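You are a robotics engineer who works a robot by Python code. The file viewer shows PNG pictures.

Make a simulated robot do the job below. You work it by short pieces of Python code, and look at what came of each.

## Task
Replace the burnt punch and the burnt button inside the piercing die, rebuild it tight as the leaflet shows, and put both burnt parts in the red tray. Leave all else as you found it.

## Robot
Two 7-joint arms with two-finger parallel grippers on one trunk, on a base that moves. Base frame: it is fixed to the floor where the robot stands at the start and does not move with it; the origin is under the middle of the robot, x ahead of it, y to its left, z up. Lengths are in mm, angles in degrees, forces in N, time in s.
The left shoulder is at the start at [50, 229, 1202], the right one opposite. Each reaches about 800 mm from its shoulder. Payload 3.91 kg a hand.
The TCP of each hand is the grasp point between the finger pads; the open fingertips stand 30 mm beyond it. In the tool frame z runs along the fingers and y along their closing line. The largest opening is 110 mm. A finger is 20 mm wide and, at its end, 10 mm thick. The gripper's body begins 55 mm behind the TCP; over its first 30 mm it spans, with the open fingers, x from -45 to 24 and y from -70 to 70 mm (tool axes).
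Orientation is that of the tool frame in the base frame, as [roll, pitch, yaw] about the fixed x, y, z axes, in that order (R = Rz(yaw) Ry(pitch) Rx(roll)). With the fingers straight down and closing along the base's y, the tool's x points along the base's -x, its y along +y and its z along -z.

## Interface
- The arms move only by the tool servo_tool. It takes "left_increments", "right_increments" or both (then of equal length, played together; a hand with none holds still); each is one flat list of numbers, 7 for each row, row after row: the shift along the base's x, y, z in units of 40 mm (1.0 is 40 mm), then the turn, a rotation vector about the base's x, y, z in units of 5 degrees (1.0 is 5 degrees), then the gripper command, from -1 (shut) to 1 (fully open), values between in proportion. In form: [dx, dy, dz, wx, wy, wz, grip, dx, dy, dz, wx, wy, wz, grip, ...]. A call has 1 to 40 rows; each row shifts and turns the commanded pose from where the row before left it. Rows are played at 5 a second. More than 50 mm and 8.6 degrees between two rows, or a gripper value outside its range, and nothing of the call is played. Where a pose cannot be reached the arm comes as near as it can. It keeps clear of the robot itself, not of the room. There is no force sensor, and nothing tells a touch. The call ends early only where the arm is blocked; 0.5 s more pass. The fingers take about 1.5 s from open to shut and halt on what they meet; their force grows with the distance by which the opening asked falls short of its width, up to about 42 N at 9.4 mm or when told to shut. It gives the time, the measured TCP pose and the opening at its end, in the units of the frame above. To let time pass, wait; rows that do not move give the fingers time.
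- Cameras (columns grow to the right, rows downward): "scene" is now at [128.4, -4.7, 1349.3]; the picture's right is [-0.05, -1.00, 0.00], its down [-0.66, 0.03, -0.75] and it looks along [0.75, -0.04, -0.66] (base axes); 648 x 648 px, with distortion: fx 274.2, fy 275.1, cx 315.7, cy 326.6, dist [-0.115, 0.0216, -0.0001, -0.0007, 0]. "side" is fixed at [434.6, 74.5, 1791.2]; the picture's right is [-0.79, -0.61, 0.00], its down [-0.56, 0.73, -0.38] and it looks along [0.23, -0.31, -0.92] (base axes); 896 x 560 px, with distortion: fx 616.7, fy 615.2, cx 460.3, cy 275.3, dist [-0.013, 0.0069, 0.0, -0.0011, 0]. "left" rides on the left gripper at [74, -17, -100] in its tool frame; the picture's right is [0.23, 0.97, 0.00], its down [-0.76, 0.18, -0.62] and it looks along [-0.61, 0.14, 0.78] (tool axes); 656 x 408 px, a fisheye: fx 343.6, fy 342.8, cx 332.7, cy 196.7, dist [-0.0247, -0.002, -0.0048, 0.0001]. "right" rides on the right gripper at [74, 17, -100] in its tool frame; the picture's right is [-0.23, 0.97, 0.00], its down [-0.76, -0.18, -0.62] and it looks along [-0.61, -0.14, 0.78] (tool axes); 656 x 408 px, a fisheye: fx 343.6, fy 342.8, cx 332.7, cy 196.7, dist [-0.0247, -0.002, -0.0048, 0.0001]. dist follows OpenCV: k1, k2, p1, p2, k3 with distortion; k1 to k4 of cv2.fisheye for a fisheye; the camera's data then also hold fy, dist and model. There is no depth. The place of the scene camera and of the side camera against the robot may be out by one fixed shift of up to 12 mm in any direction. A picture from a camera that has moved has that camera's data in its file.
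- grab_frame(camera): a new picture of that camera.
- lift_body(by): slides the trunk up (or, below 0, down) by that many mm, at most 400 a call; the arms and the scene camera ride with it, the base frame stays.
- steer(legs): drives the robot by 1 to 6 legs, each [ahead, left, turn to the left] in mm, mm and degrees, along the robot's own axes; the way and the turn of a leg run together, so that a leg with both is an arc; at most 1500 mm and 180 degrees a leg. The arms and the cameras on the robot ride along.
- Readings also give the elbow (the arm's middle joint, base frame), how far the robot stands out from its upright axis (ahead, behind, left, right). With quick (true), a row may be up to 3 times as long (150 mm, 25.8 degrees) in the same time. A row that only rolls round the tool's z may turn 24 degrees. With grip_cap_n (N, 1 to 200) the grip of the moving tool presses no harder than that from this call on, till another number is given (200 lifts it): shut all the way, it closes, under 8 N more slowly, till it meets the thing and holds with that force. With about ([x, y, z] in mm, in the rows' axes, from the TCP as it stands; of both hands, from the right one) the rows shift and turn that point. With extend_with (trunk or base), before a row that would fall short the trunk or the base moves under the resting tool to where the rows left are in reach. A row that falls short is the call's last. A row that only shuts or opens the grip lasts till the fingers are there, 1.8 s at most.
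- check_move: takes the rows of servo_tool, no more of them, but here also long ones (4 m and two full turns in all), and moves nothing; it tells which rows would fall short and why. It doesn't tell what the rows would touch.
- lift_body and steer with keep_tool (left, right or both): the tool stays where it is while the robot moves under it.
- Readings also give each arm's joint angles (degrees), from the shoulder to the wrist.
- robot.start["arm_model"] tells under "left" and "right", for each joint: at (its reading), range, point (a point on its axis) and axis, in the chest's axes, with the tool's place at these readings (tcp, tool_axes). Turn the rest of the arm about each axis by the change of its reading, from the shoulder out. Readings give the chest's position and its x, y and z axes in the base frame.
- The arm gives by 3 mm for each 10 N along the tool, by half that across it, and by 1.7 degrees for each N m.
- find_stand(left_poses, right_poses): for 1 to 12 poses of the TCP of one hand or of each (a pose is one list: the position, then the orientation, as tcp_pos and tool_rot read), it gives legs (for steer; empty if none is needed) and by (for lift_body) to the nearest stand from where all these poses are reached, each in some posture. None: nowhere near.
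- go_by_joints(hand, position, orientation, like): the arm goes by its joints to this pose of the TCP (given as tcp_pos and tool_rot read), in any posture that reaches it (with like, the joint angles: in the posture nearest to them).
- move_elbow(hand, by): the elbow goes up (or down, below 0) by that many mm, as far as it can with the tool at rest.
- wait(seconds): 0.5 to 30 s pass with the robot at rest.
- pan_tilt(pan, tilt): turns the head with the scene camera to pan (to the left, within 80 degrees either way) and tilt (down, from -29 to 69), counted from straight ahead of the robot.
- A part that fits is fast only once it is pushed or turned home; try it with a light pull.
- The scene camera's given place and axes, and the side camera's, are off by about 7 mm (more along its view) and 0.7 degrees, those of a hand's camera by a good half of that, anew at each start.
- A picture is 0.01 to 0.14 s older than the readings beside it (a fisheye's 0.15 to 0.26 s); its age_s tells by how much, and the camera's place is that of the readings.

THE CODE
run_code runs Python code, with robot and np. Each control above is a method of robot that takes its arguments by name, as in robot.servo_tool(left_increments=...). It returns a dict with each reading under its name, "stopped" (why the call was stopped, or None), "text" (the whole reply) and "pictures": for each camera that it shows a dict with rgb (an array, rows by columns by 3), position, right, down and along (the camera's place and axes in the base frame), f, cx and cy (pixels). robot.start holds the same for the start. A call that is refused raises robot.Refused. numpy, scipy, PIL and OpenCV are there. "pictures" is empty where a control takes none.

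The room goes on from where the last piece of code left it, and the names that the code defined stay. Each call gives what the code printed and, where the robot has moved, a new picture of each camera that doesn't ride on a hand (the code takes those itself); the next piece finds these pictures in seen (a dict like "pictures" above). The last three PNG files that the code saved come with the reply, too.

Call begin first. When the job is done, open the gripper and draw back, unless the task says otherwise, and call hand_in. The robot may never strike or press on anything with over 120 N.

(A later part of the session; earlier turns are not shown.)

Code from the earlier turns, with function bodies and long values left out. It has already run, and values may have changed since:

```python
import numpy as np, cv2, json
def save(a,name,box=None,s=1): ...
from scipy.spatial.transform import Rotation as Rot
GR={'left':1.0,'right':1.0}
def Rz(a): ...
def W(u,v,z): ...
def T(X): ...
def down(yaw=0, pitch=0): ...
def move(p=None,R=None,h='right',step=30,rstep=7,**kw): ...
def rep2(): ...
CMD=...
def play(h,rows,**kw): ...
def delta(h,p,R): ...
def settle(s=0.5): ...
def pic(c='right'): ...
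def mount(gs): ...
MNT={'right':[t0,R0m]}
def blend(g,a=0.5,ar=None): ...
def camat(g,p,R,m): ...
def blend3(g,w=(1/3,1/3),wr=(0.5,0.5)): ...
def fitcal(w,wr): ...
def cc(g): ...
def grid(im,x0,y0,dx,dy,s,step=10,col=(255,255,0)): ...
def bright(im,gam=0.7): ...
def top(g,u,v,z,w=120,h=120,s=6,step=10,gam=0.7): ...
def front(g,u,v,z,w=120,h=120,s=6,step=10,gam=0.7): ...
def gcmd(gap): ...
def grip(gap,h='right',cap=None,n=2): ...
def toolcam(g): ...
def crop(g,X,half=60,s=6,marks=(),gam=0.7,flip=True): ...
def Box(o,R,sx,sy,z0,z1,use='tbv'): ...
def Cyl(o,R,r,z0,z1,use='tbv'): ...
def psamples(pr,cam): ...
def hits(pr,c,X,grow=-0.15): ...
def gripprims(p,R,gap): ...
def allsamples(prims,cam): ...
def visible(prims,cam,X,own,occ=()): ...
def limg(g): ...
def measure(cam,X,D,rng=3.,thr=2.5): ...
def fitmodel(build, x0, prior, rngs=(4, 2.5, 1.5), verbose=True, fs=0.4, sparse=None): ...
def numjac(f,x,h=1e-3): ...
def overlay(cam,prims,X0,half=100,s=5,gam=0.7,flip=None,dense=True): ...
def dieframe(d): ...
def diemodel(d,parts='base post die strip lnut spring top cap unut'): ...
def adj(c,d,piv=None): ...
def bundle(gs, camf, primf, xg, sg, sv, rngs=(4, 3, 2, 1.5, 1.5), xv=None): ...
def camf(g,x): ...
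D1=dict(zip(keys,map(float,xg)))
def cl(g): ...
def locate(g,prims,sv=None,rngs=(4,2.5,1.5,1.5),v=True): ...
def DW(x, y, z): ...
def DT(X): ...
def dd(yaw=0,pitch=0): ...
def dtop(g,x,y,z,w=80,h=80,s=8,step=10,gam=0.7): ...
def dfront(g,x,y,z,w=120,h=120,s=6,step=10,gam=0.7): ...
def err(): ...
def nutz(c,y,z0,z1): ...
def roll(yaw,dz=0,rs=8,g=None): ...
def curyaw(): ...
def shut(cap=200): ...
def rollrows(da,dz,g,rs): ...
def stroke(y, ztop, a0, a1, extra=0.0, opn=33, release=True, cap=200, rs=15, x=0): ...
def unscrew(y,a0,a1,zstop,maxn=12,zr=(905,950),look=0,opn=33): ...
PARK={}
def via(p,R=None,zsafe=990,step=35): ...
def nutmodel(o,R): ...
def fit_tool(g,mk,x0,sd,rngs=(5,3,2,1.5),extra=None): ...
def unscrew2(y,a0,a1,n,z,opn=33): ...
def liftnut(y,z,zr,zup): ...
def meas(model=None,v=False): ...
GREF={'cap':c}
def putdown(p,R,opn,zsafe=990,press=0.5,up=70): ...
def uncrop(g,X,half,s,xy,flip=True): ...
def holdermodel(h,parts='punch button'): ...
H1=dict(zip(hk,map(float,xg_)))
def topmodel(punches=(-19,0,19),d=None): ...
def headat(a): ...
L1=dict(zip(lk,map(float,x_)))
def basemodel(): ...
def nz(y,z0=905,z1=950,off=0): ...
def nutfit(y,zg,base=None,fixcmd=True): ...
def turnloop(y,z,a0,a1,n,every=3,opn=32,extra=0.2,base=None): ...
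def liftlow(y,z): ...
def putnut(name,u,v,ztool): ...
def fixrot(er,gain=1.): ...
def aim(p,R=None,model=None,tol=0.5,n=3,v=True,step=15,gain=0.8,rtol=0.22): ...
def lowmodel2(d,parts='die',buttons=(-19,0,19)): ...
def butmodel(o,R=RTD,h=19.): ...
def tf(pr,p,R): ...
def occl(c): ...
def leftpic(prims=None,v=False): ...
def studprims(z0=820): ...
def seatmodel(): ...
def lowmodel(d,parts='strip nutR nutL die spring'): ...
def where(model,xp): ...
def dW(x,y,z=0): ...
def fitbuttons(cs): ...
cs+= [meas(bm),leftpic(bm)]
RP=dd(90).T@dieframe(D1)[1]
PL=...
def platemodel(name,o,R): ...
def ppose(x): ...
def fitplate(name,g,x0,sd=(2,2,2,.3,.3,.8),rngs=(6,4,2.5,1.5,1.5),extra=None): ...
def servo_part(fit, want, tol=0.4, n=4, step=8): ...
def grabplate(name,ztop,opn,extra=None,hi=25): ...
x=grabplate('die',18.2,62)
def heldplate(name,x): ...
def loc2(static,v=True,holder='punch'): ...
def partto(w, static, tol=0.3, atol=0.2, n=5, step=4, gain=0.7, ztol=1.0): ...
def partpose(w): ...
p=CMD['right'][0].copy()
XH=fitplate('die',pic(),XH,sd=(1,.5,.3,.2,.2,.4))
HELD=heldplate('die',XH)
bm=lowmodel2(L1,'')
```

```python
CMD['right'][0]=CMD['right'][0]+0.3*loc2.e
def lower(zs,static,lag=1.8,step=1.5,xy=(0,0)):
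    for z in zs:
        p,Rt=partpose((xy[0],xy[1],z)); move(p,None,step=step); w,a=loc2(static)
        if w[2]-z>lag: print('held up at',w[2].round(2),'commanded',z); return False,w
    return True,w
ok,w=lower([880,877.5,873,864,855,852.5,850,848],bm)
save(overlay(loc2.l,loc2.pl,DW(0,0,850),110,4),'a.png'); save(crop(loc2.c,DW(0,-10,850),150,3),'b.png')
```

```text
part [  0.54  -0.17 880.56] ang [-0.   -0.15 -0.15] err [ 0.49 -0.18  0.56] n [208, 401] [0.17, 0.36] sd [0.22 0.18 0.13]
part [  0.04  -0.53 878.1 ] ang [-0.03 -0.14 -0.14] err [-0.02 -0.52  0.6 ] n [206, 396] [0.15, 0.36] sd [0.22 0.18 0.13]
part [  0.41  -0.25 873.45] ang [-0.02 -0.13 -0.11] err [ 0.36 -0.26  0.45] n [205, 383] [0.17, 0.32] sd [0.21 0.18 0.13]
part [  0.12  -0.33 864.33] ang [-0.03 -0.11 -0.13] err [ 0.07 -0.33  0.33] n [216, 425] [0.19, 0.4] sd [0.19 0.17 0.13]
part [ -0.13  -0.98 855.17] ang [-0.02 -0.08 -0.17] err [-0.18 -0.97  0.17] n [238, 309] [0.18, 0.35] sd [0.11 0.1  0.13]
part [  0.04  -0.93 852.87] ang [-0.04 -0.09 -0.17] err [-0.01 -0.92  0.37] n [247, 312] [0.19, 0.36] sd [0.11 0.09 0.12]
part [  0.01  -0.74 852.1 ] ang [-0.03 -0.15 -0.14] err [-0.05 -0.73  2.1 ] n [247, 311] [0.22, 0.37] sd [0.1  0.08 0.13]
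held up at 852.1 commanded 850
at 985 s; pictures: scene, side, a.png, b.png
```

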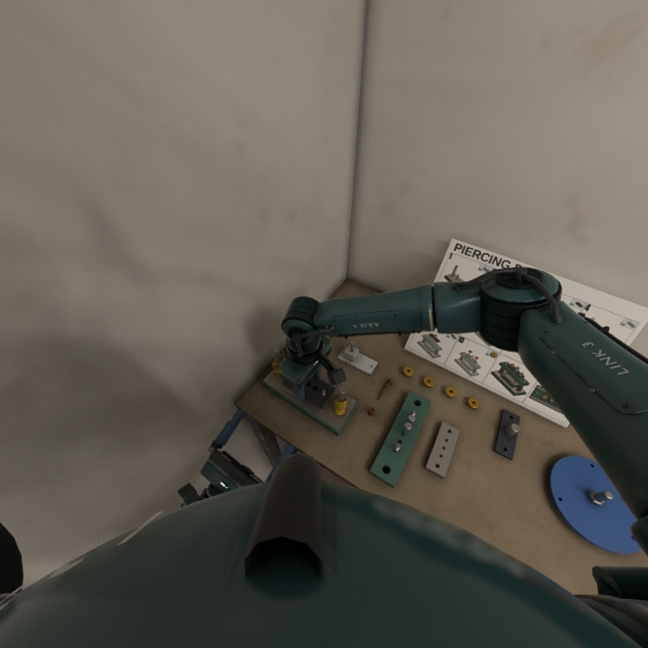

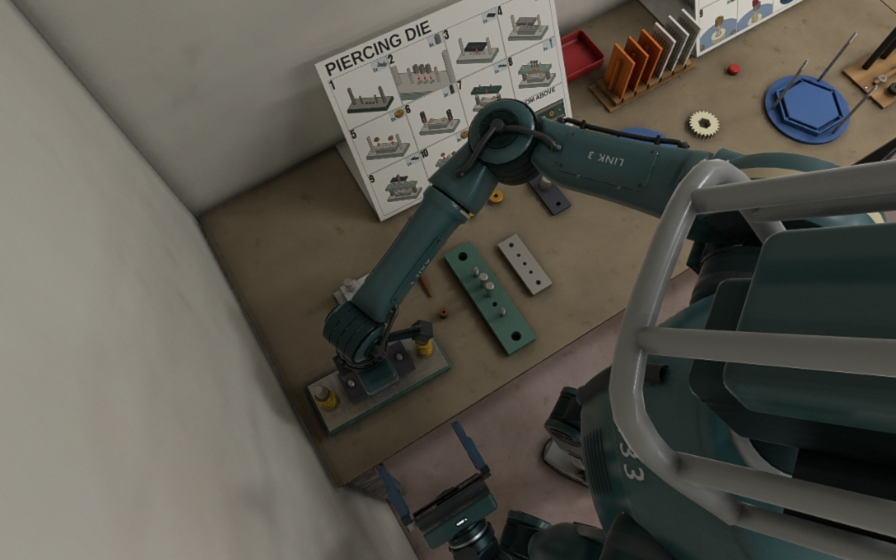

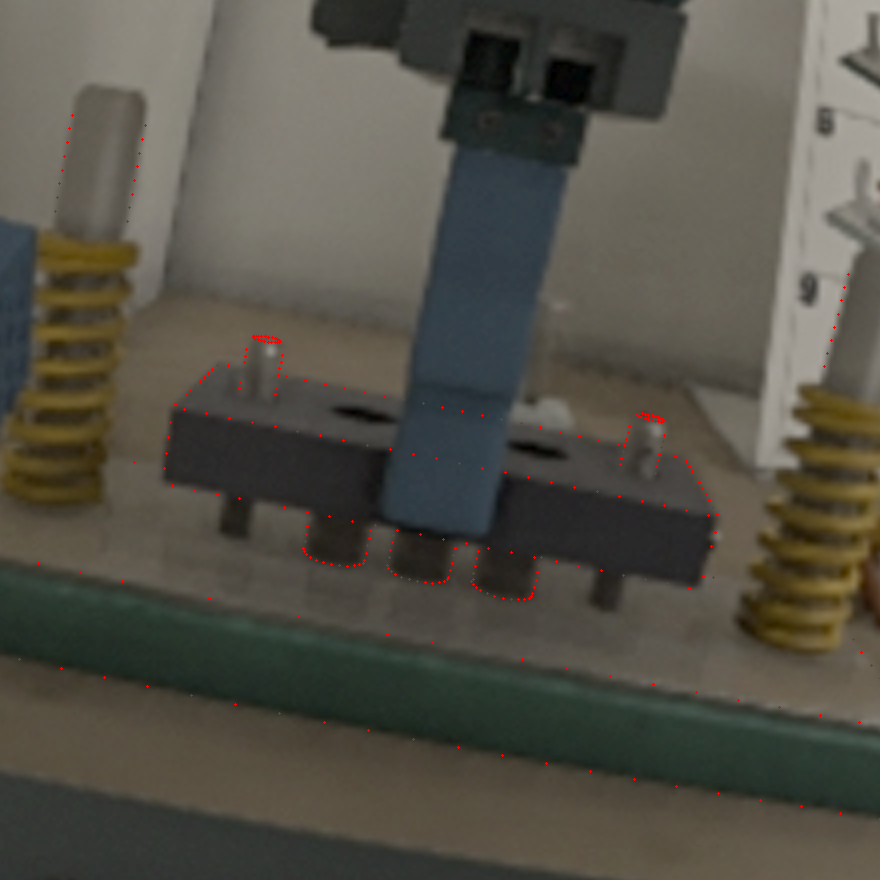

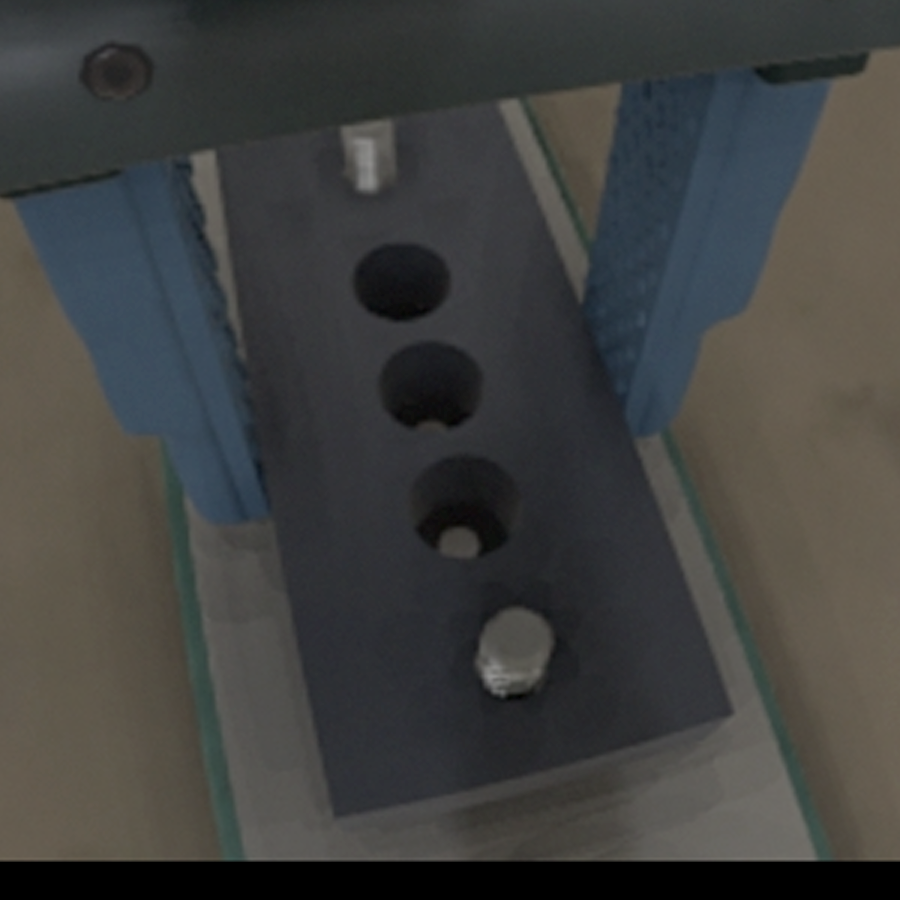

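```python
def slidein(zc,static,tgt=(0,0),press=1.2,n=12,w=None,gain=0.5,maxoff=1.8):
    off=np.zeros(2); rng_=np.random.default_rng(1)
    for k in range(n):
        if w is not None:
            d=np.array(tgt)-w[:2]; off+=gain*d+(rng_.normal(0,0.15,2) if np.hypot(*d)<0.3 else 0)
            off=np.clip(off,-maxoff,maxoff)
        p,Rt=partpose((tgt[0]+off[0],tgt[1]+off[1],zc-press)); move(p,None,step=1); w,a=loc2(static)
        if w[2]<zc-0.55: print('in, off',off); return True,off
    return False,off
ok,off=slidein(852.1,bm,(0.05,0),w=w,press=1.5)
if ok:
    ok,w=lower([848,843,838,836,834.5],bm,xy=off*0.7)
save(overlay(loc2.l,loc2.pl,DW(0,0,850),110,4),'a.png'); save(crop(loc2.c,DW(0,-10,840),150,3),'b.png')
```

```text
part [  0.11  -0.77 852.12] ang [-0.07 -0.09 -0.14] err [-0.02 -1.12  1.52] n [250, 305] [0.2, 0.35] sd [0.1  0.08 0.13]
part [ -0.5    0.36 852.01] ang [-0.06 -0.08 -0.16] err [-0.58 -0.36  1.41] n [246, 293] [0.19, 0.37] sd [0.11 0.09 0.13]
part [ -0.16  -0.2  852.06] ang [-0.05 -0.08 -0.14] err [-0.52 -0.75  1.46] n [245, 295] [0.18, 0.37] sd [0.11 0.1  0.12]
part [  0.56   0.04 852.1 ] ang [-0.02 -0.05 -0.12] err [ 0.05 -0.75  1.5 ] n [249, 303] [0.2, 0.37] sd [0.11 0.09 0.13]
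part [  0.43   0.43 852.03] ang [-0.12 -0.12 -0.19] err [ 0.17 -0.31  1.42] n [251, 306] [0.2, 0.38] sd [0.11 0.09 0.13]
part [  0.27   0.41 851.97] ang [-0.04 -0.08 -0.13] err [ 0.21 -0.14  1.37] n [251, 298] [0.19, 0.39] sd [0.1  0.09 0.13]
part [ -0.22  -0.13 852.13] ang [-0.03 -0.09 -0.15] err [-0.18 -0.47  1.53] n [249, 303] [0.19, 0.36] sd [0.1  0.09 0.13]
part [ -0.1   -0.15 852.11] ang [-0.04 -0.07 -0.15] err [-0.23 -0.35  1.51] n [246, 303] [0.21, 0.34] sd [0.11 0.1  0.13]
part [ -0.12  -0.12 852.11] ang [-0.03 -0.07 -0.15] err [-0.46 -0.46  1.51] n [244, 302] [0.21, 0.34] sd [0.11 0.1  0.12]
part [ -0.11  -0.17 852.1 ] ang [-0.03 -0.07 -0.14] err [-0.46 -0.66  1.5 ] n [247, 304] [0.2, 0.38] sd [0.11 0.09 0.13]
part [ -0.1   -0.14 852.06] ang [-0.03 -0.08 -0.14] err [-0.6  -0.76  1.46] n [247, 299] [0.2, 0.35] sd [0.11 0.09 0.12]
part [  0.46   0.39 852.1 ] ang [-0.04 -0.06 -0.16] err [-0.1  -0.39  1.5 ] n [247, 302] [0.19, 0.38] sd [0.11 0.09 0.13]
at 996 s; pictures: scene, side, a.png, b.png
```

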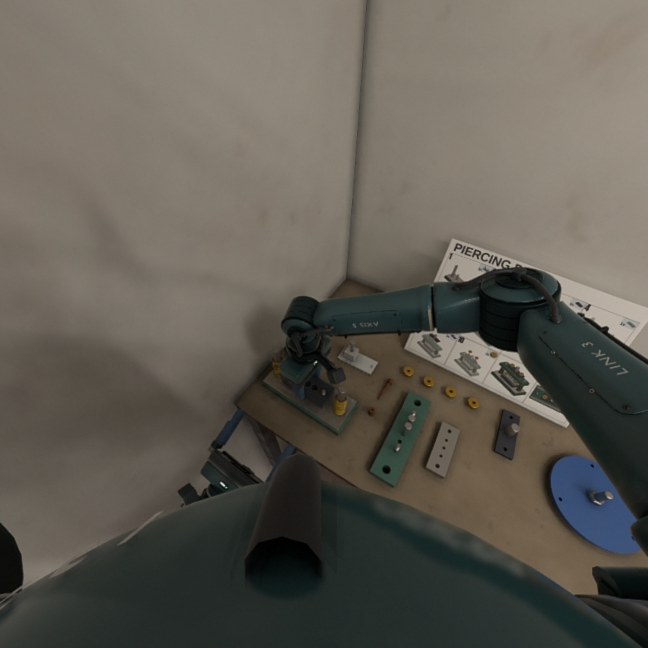

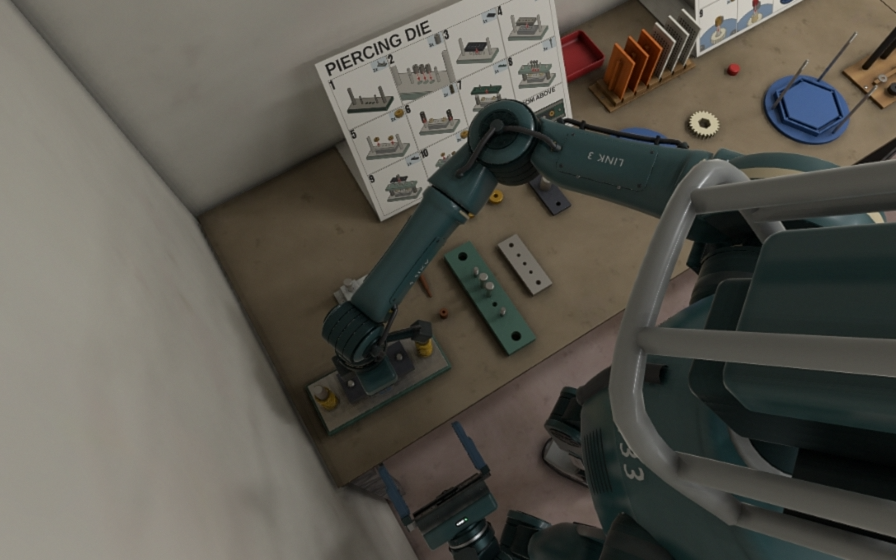

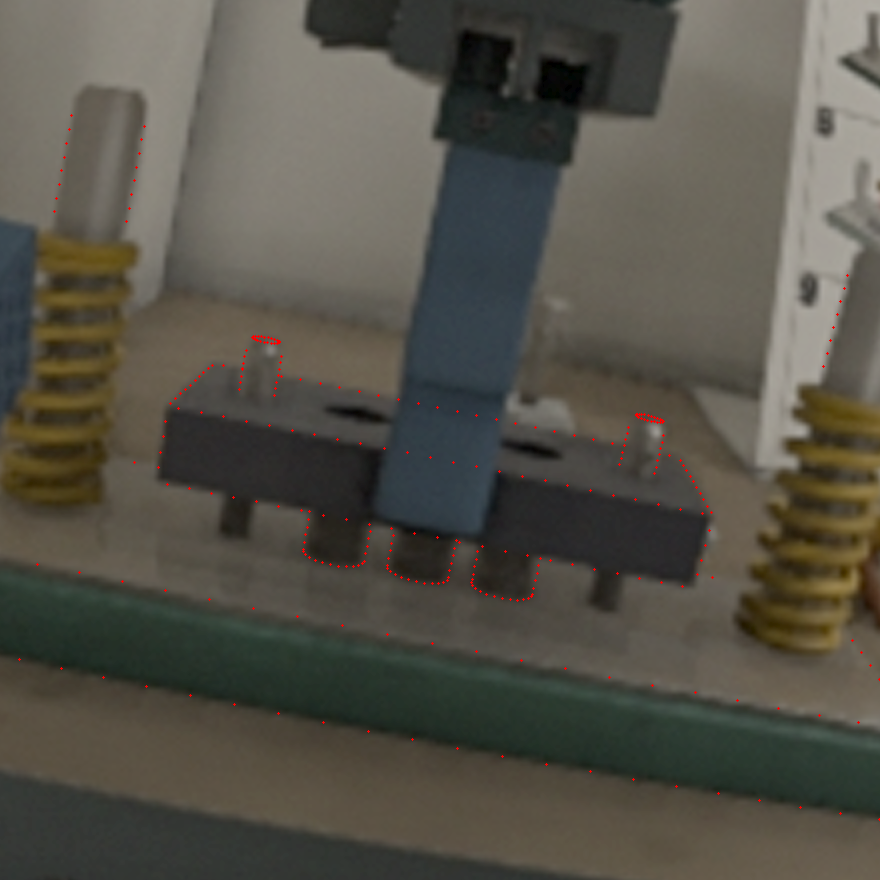

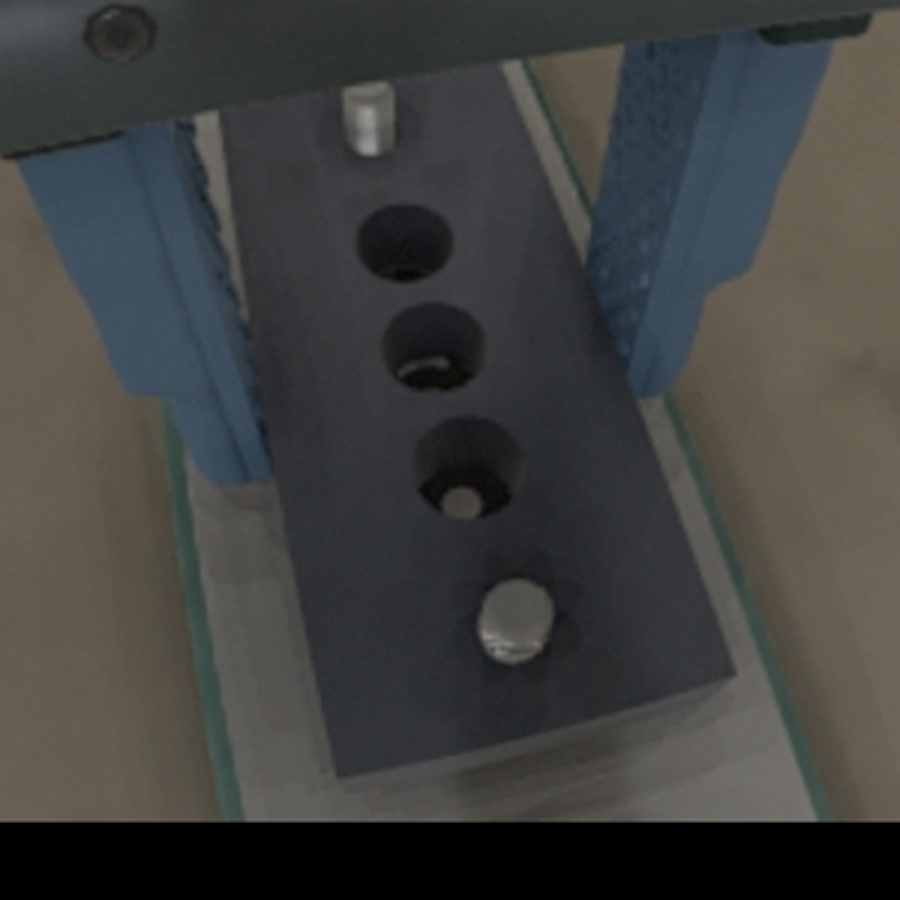

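```python
p,Rt=partpose((0,0,860)); move(p,None,step=2); p,Rt=partpose((0,0,890)); move(p,None,step=3); p,Rt=partpose((0,0,945)); move(p,None,step=15)
p,Rt=partpose((-55,-5,945)); move(p,None,step=15); p,Rt=partpose((-58,-5,900)); move(p,None,step=15); settle()
cs=[meas(bm,True)]
p,Rt=partpose((-58,-5,945)); move(p,None,step=15); p,Rt=partpose((62,-5,945)); move(p,None,step=20);  p,Rt=partpose((62,-5,905)); move(p,None,step=15); settle()
cs+=[meas(bm,True),leftpic(bm)]
x,xv,m=fitbuttons(cs); print(x,bundle.n)
save(np.hstack([overlay(adj(cs[i],xv[i]),m,DW(0,0,830),70,5) for i in (0,1)]),'a.png'); save(dfront(cs[2],0,0,830,80,40,14,step=5),'b.png')
```

```text
tcp(die) [-59.12  -5.19 918.39] err [-1.14 -0.77  0.2 ] [-0.04 -0.18 -0.06] [220] [0.25] gap 49.9
tcp(die) [ 61.02  -4.96 923.58] err [-0.99 -0.55  0.39] [-0.01 -0.19 -0.12] [273] [0.27] gap 49.9
[[  0.11 -18.76 836.32]
 [  0.08  -0.06 836.31]
 [ -0.05  18.98 836.09]] [216, 273, 371]
at 1008 s; pictures: scene, side, a.png, b.png
```

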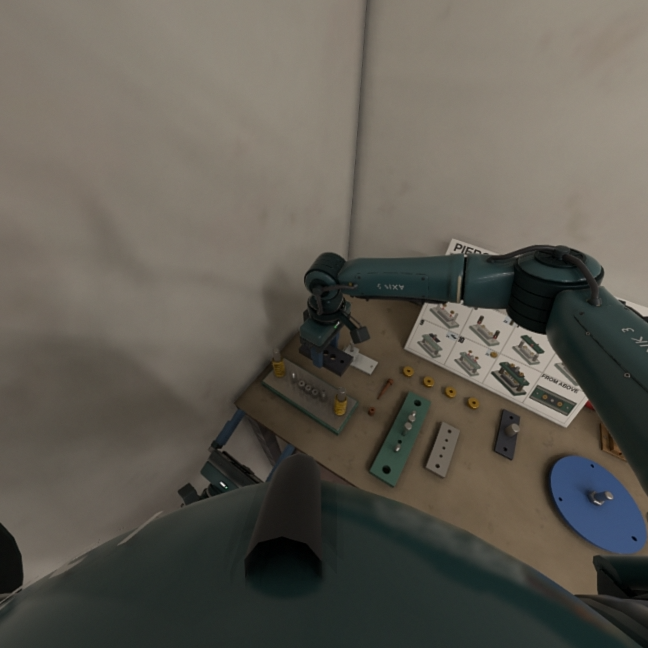

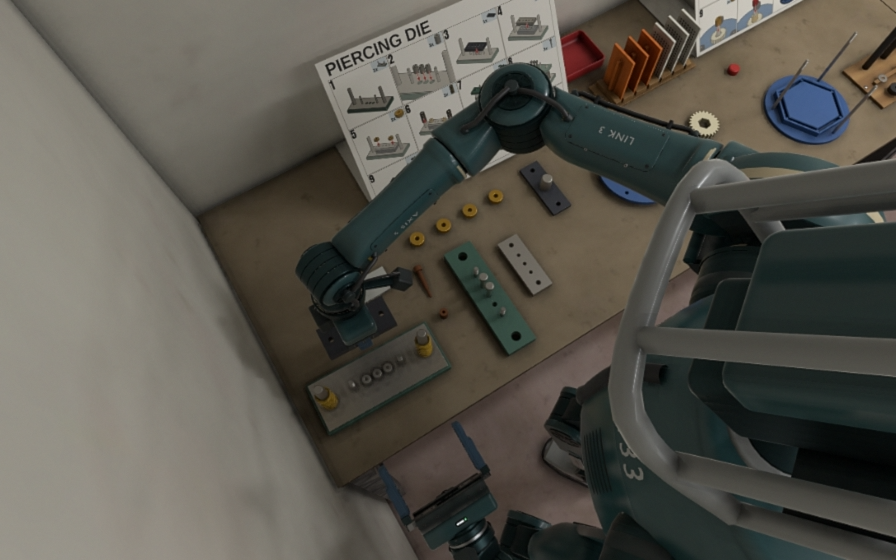

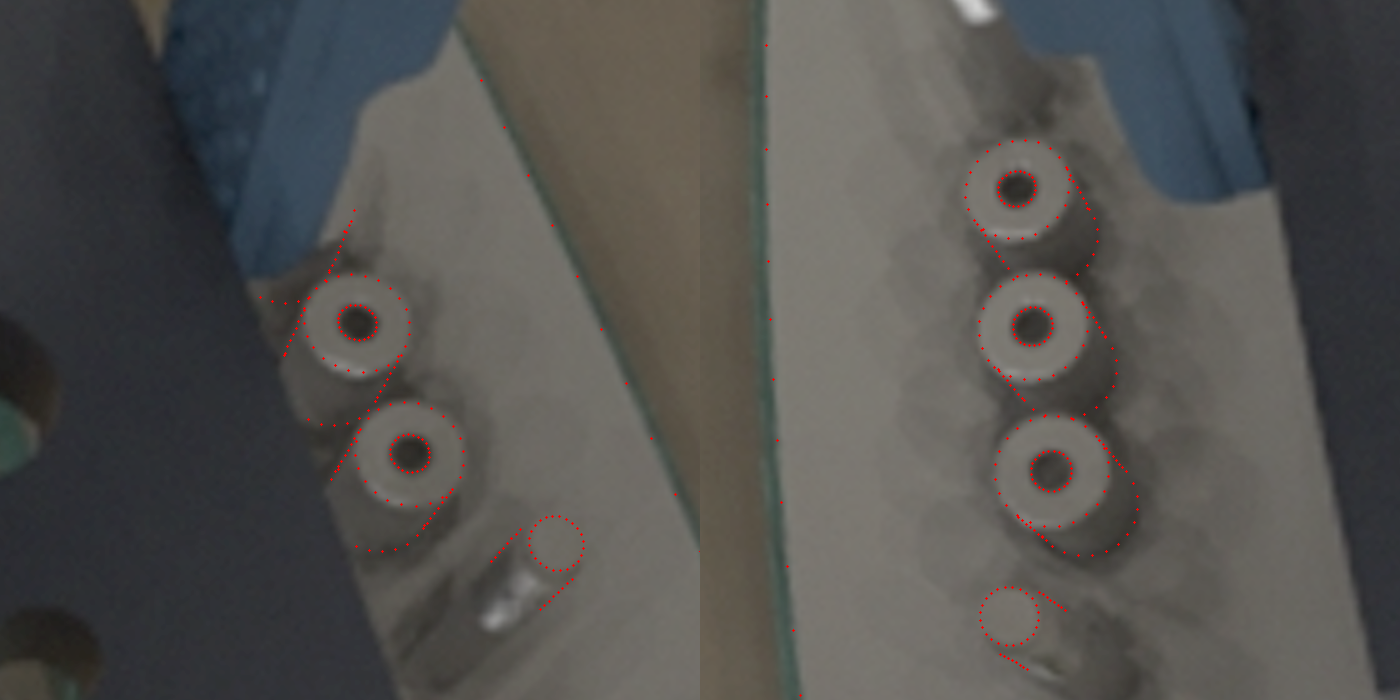

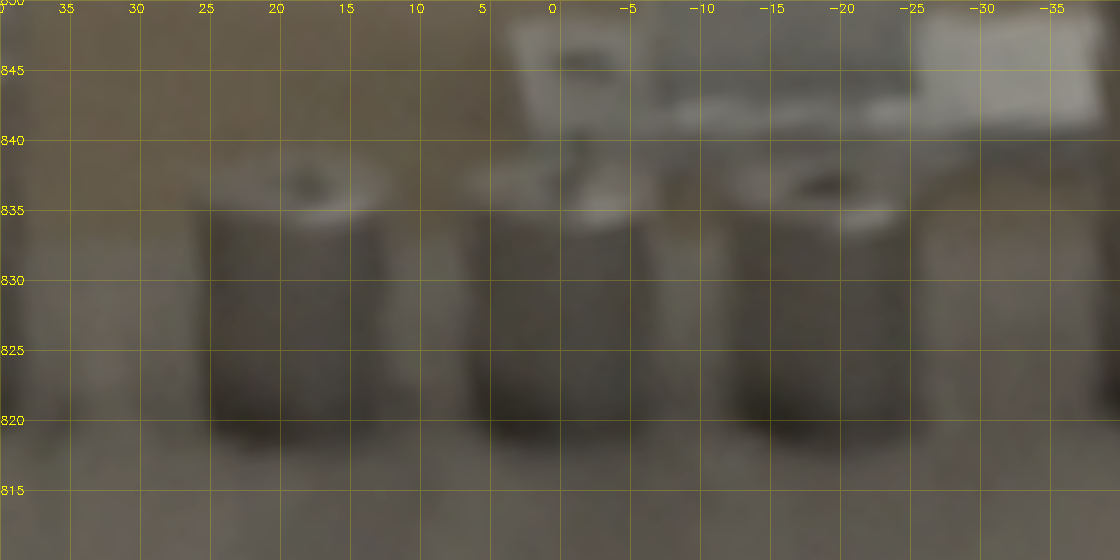

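```python
import inspect
print(PL, L1, D1)
g=pic(); gl=pic('left')
from PIL import Image
Image.fromarray(g['rgb']).resize((1312,816),Image.LANCZOS).save('a.png'); Image.fromarray(gl['rgb']).resize((1312,816),Image.LANCZOS).save('b.png')
```

```text
{'die': {'w': 49.8, 'l': 111.8, 't': 16.0, 'holes': [(-42, 4.4), (-19, 7.35), (0, 7.35), (19, 7.35), (42, 4.4)]}, 'strip': {'w': 40.0, 'l': 112.0, 't': 10.0, 'holes': [(-42, 4.4), (-19, 3.05), (0, 3.05), (19, 3.05), (42, 4.4)]}, 'cap': {'w': 39.8, 'l': 111.6, 't': 7.6, 'holes': [(-42, 4.5), (42, 4.5)]}, 'top': {'w': 53.6, 'l': 209.6, 't': 16.0, 'holes': [(-85, 8.5), (-19, 4.35), (85, 8.5)]}} {'u': 651.2038859981297, 'v': 217.75646294345074, 'psi': -1.5195330005051113, 'zb': 820.0281410952956, 'gw': 82.12610178529042, 'gl': 211.93866325123827, 'bw': 85.94645767328494, 'bl': 215.99999921261266, 'zt': 799.8415649400841, 'dw': 49.054044653273834, 'dl': 111.61056579734816, 'zd': 835.9824928225651, 'sw': 40.324613956397705, 'sl': 112.0324936413749, 'zst': 849.1257736837512, 'sp': 42.023726006731074, 'nr': 12.687065566926263, 'nz': 863.0158635456232, 'pp': 84.98891782789232, 'pr': 7.994562394471911, 'hr': 2.9005091270996037, 'hp': 18.997961898670432} {'u': 651.2302902448401, 'v': 217.82375580649224, 'psi': -1.5089966410197595, 'zt': 799.5163746371372, 'bw': 85.86914403987328, 'bl': 215.00070328916237, 'zb': 819.8817418227317, 'gw': 82.0486365996685, 'gl': 211.97395133153867, 'tw': 53.420673182968216, 'tl': 209.3232337833258, 'zt0': 879.8476221247375, 'zt1': 895.8730014612985, 'cw': 39.755449720489416, 'cl': 111.39554492572422, 'zc0': 904.7698673982948, 'zc1': 912.0358727869609, 'sp': 41.99529754944759, 'nr': 12.925993695828916, 'zn0': 916.7968019615306, 'zn1': 926.3356661103047, 'pp': 84.98488277401245, 'pr': 8.020283024998868, 'zp':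 912.0014341996565, 'shr': 10.122621296286823, 'zs': 942.9996253547034, 'dw': 49.44127652167948, 'dl': 111.45358112646268, 'zd': 837.0014067097994, 'zst': 849.1505634936539}
at 1008 s; pictures: a.png, b.png
```

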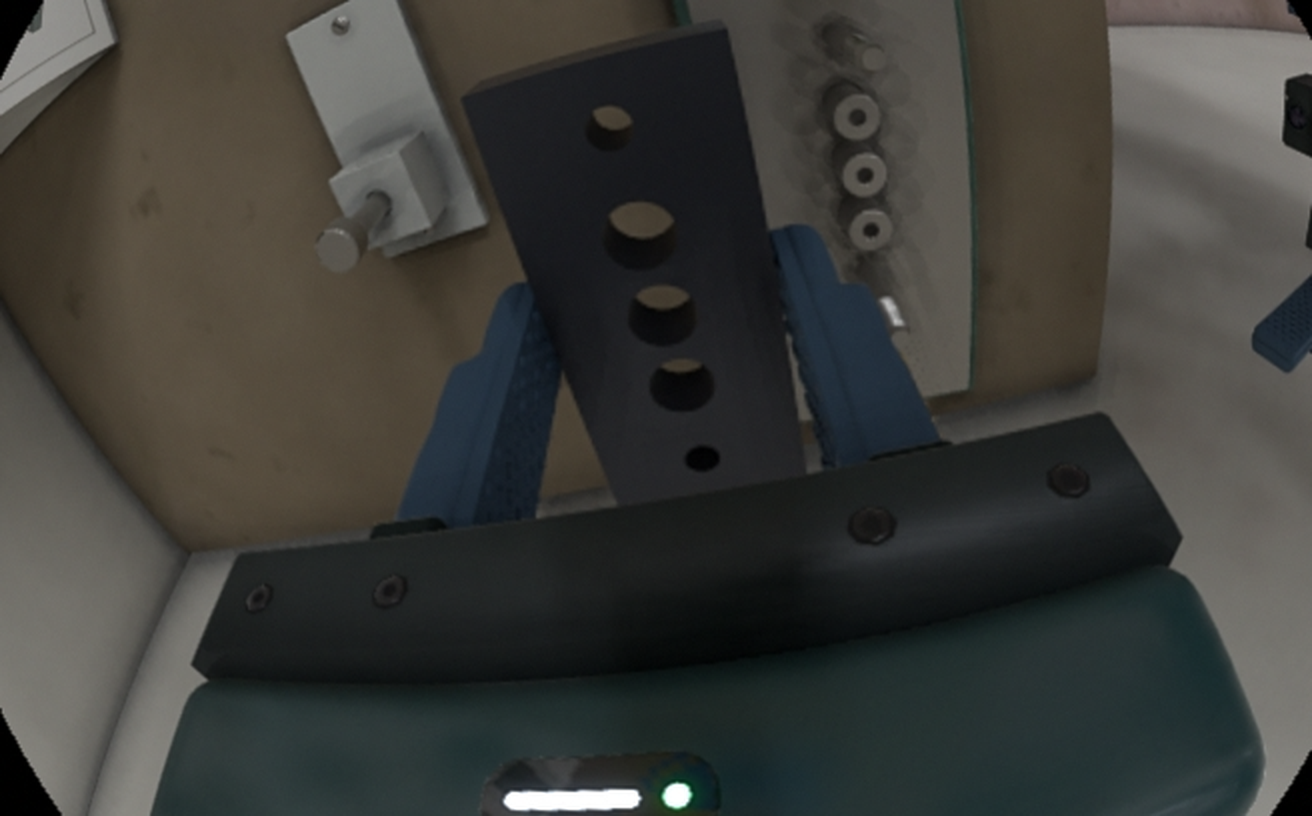

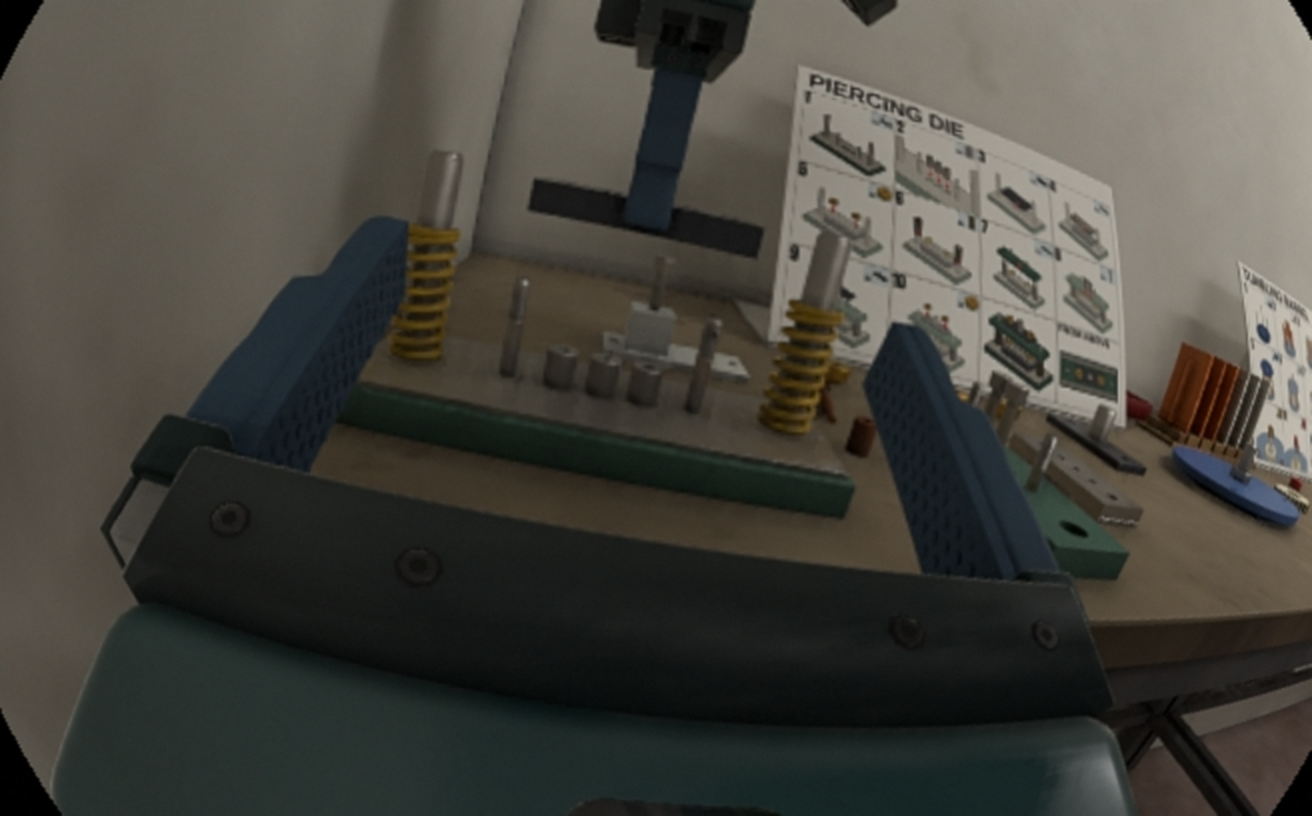

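```python
import time
t_=time.time()
p,Rt=partpose((61,-5,945)); move(p,None,step=15)
p,Rt=partpose((0,0,945)); move(p,Rt,step=15)
p,Rt=partpose((0,0,900)); move(p,Rt,step=12)
w,a=partto((0,0,885),bm,tol=0.3)
ok,w=lower([879,874,866,858,854],bm)
print(ok,w,time.time()-t_)
save(overlay(loc2.l,loc2.pl,DW(0,0,845),110,5),'a.png')
```

```text
part [ -1.37  -0.97 886.18] ang [-0.02 -0.15 -0.14] err [-1.44 -0.92  1.18] n [206, 453] [0.14, 0.42] sd [0.23 0.19 0.13]
part [  0.35  -1.21 885.16] ang [-0.03 -0.14 -0.15] err [ 0.27 -1.2   0.16] n [207, 445] [0.18, 0.37] sd [0.22 0.18 0.12]
part [ -0.26  -0.27 885.09] ang [-0.01 -0.16 -0.16] err [-0.32 -0.26  0.09] n [206, 439] [0.16, 0.38] sd [0.22 0.18 0.13]
part [ -0.2    0.29 878.78] ang [-0.02 -0.12 -0.15] err [-0.23  0.3  -0.22] n [206, 399] [0.16, 0.38] sd [0.21 0.17 0.13]
part [ -0.28  -0.34 874.25] ang [-0.03 -0.14 -0.12] err [-0.33 -0.32  0.25] n [207, 389] [0.17, 0.34] sd [0.22 0.18 0.13]
part [  0.12   0.23 866.55] ang [-0.02 -0.16 -0.1 ] err [0.08 0.23 0.55] n [205, 384] [0.15, 0.36] sd [0.2  0.17 0.13]
part [  0.55   0.5  858.9 ] ang [-0.02 -0.09 -0.13] err [0.53 0.5  0.9 ] n [245, 389] [0.18, 0.36] sd [0.09 0.08 0.12]
part [  0.38   0.5  854.29] ang [-0.14 -0.11 -0.2 ] err [0.36 0.53 0.29] n [243, 310] [0.19, 0.37] sd [0.11 0.09 0.13]
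True [  0.38   0.5  854.29] 62.905303716659546
at 1023 s; pictures: scene, side, a.png
```

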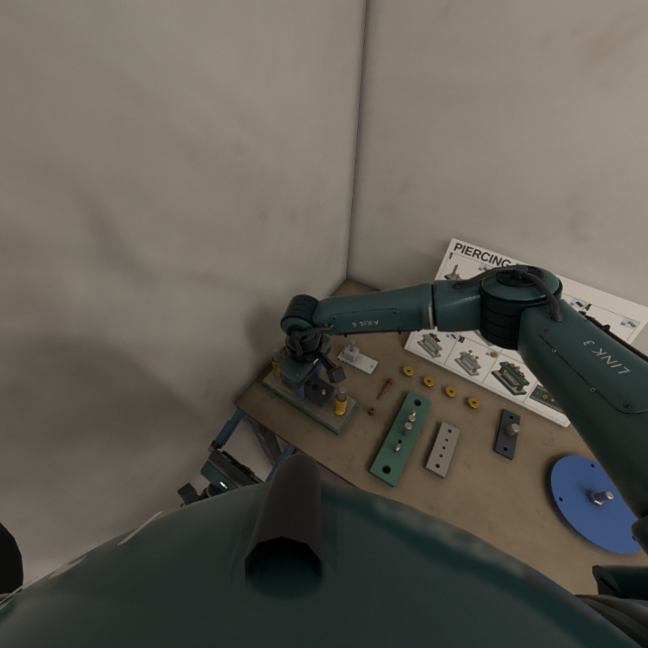

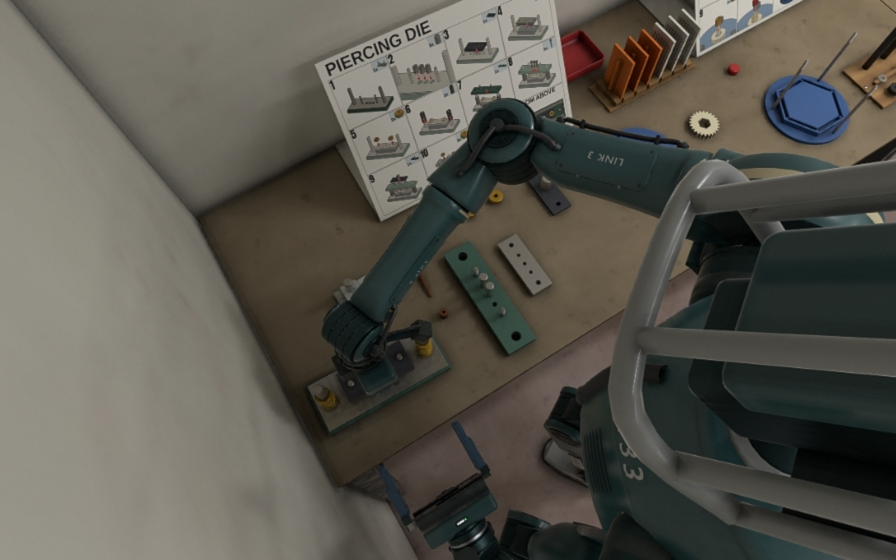

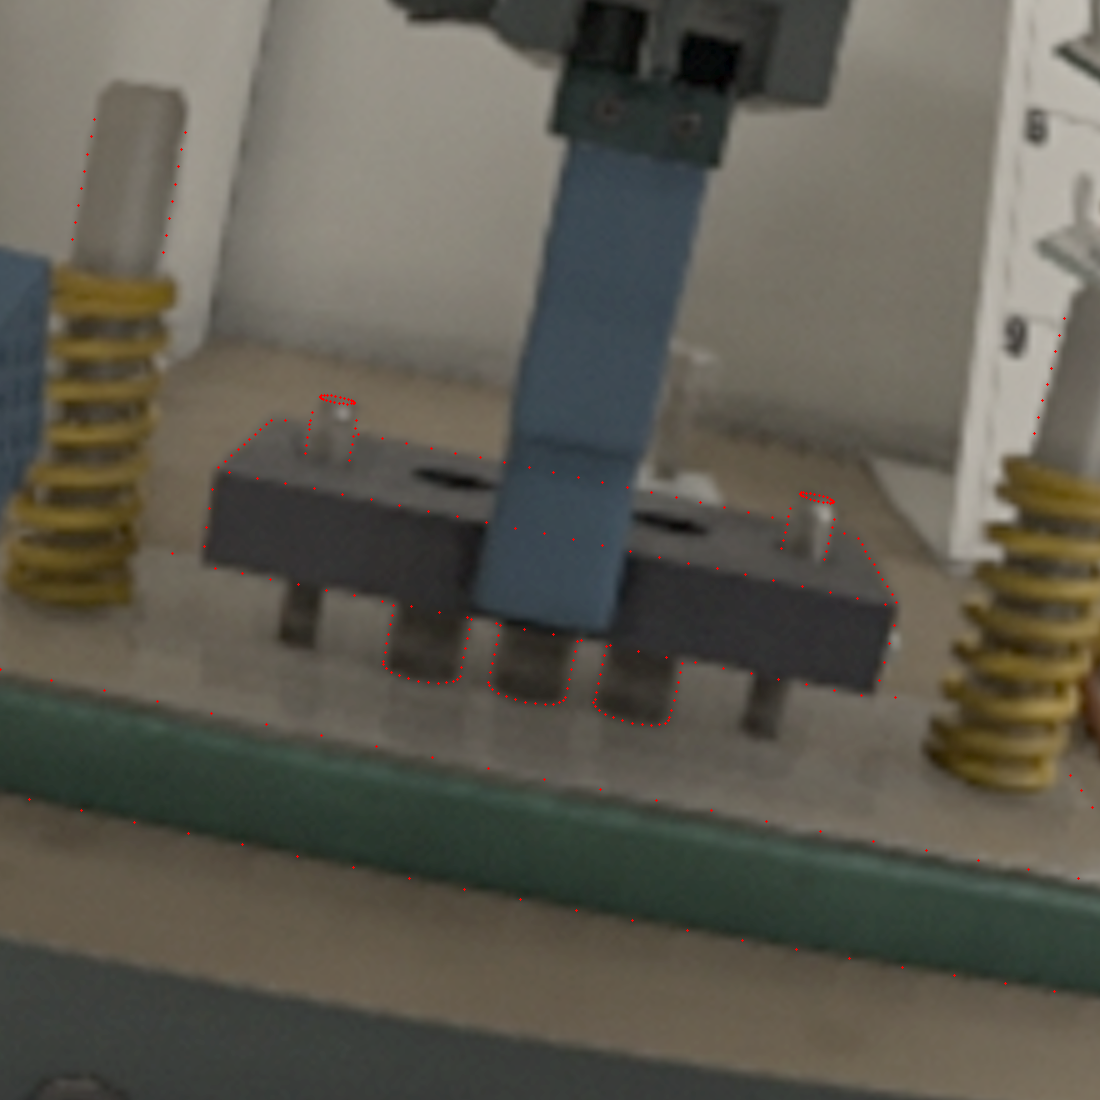

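```python
def ppT(w,ang=(0,0,0)):
    o,R=ppose(XH); Rd=dieframe(D1)[1]; Rt=Rd@Rot.from_rotvec(ang,degrees=True).as_matrix()@R.T; return DW(*w)-Rt@o,Rt
def path(pts):
    # pts: list of (w,ang): one row each
    p0,R0=CMD['right'][0].copy(),CMD['right'][1].copy(); rows=[]
    for w,ang in pts:
        p,R=ppT(w,ang); rows.append(list((p-p0)/40)+list(Rot.from_matrix(R@R0.T).as_rotvec(degrees=True)/5)+[GR['right']]); p0,R0=p,R
    return play('right',rows)
CMD['right'][0]=CMD['right'][0]+0.4*loc2.e
A=(1.0,0.1,0.12)
path([((0,-0.3,853.5),(0.5,0.1,0.12)),((0,-0.7,853.2),A)]); w,a=loc2(bm)
path([((0,-0.7,852),A),((0,-0.7,851),A),((0,-0.7,850.2),A)]); w,a=loc2(bm)
pts=[((0.8*np.sin(k*2*np.pi/8),-0.7+1.8*k/40,850.2),A) for k in range(1,41)]
path(pts); w,a=loc2(bm)
```

```text
part [ -0.41  -0.05 853.24] ang [ 0.96  0.12 -0.15] err [-0.38  0.67  0.04] n [243, 305] [0.19, 0.34] sd [0.11 0.09 0.12]
part [  0.38  -0.2  850.81] ang [ 0.95  0.11 -0.19] err [0.4  0.51 0.61] n [254, 307] [0.18, 0.37] sd [0.09 0.07 0.12]
part [ -0.08   0.39 850.54] ang [ 0.57 -0.07 -0.17] err [-0.14 -0.57  0.33] n [250, 308] [0.18, 0.36] sd [0.11 0.08 0.13]
at 1034 s; pictures: scene, side
```

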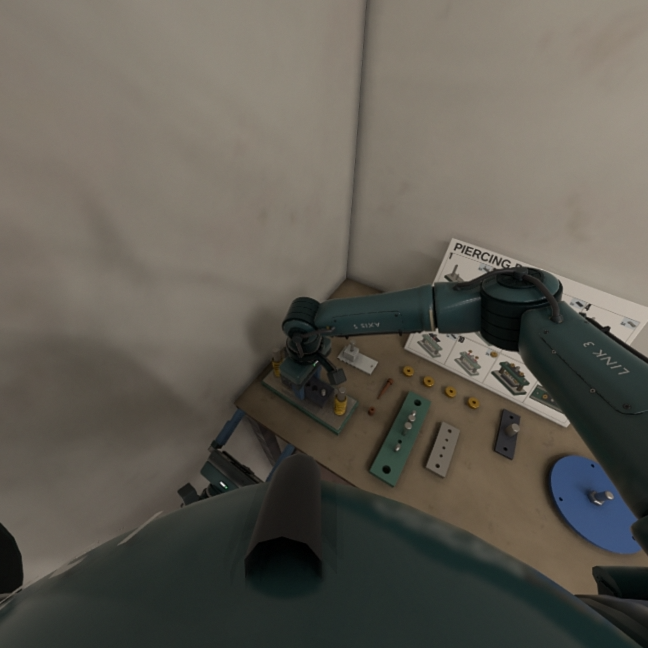

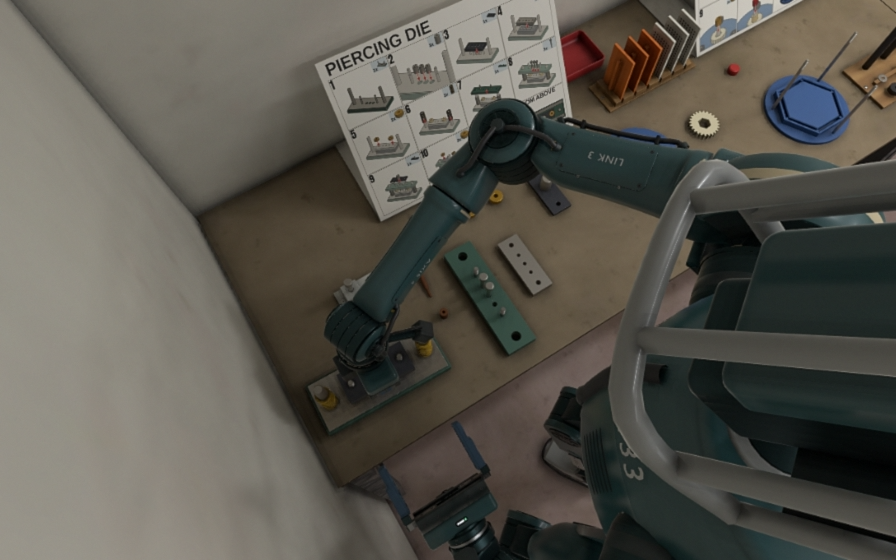

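```python
A=(0.0,0.1,0.12)
path([((0,0.4,850.0),(0.5,0.1,0.12)),((0,0.0,849.6),A)]); w,a=loc2(bm)
for z in (848,845,841,838):
    path([((0,0,z+1),A),((0,0,z),A)]); w,a=loc2(bm)
    if w[2]-z>1.6: print('held up'); break
save(overlay(loc2.l,loc2.pl,DW(0,0,845),110,5),'a.png')
```

```text
part [ -0.73   0.22 850.61] ang [ 0.02 -0.02 -0.01] err [-0.76  0.24  1.01] n [249, 305] [0.18, 0.37] sd [0.11 0.08 0.13]
part [ -0.6    0.15 849.14] ang [-0.01  0.09 -0.11] err [-0.6   0.17  1.14] n [249, 303] [0.2, 0.34] sd [0.11 0.08 0.12]
part [ -0.36   0.3  845.49] ang [-0.01  0.09 -0.15] err [-0.35  0.31  0.49] n [254, 286] [0.2, 0.36] sd [0.1  0.08 0.12]
part [  0.22   0.58 841.93] ang [ 0.    0.13 -0.15] err [0.25 0.57 0.93] n [254, 250] [0.21, 0.31] sd [0.09 0.07 0.12]
part [ -0.25   0.61 838.7 ] ang [-0.01  0.1  -0.14] err [-0.23  0.61  0.7 ] n [252, 249] [0.19, 0.28] sd [0.09 0.07 0.13]
at 1040 s; pictures: scene, side, a.png
```

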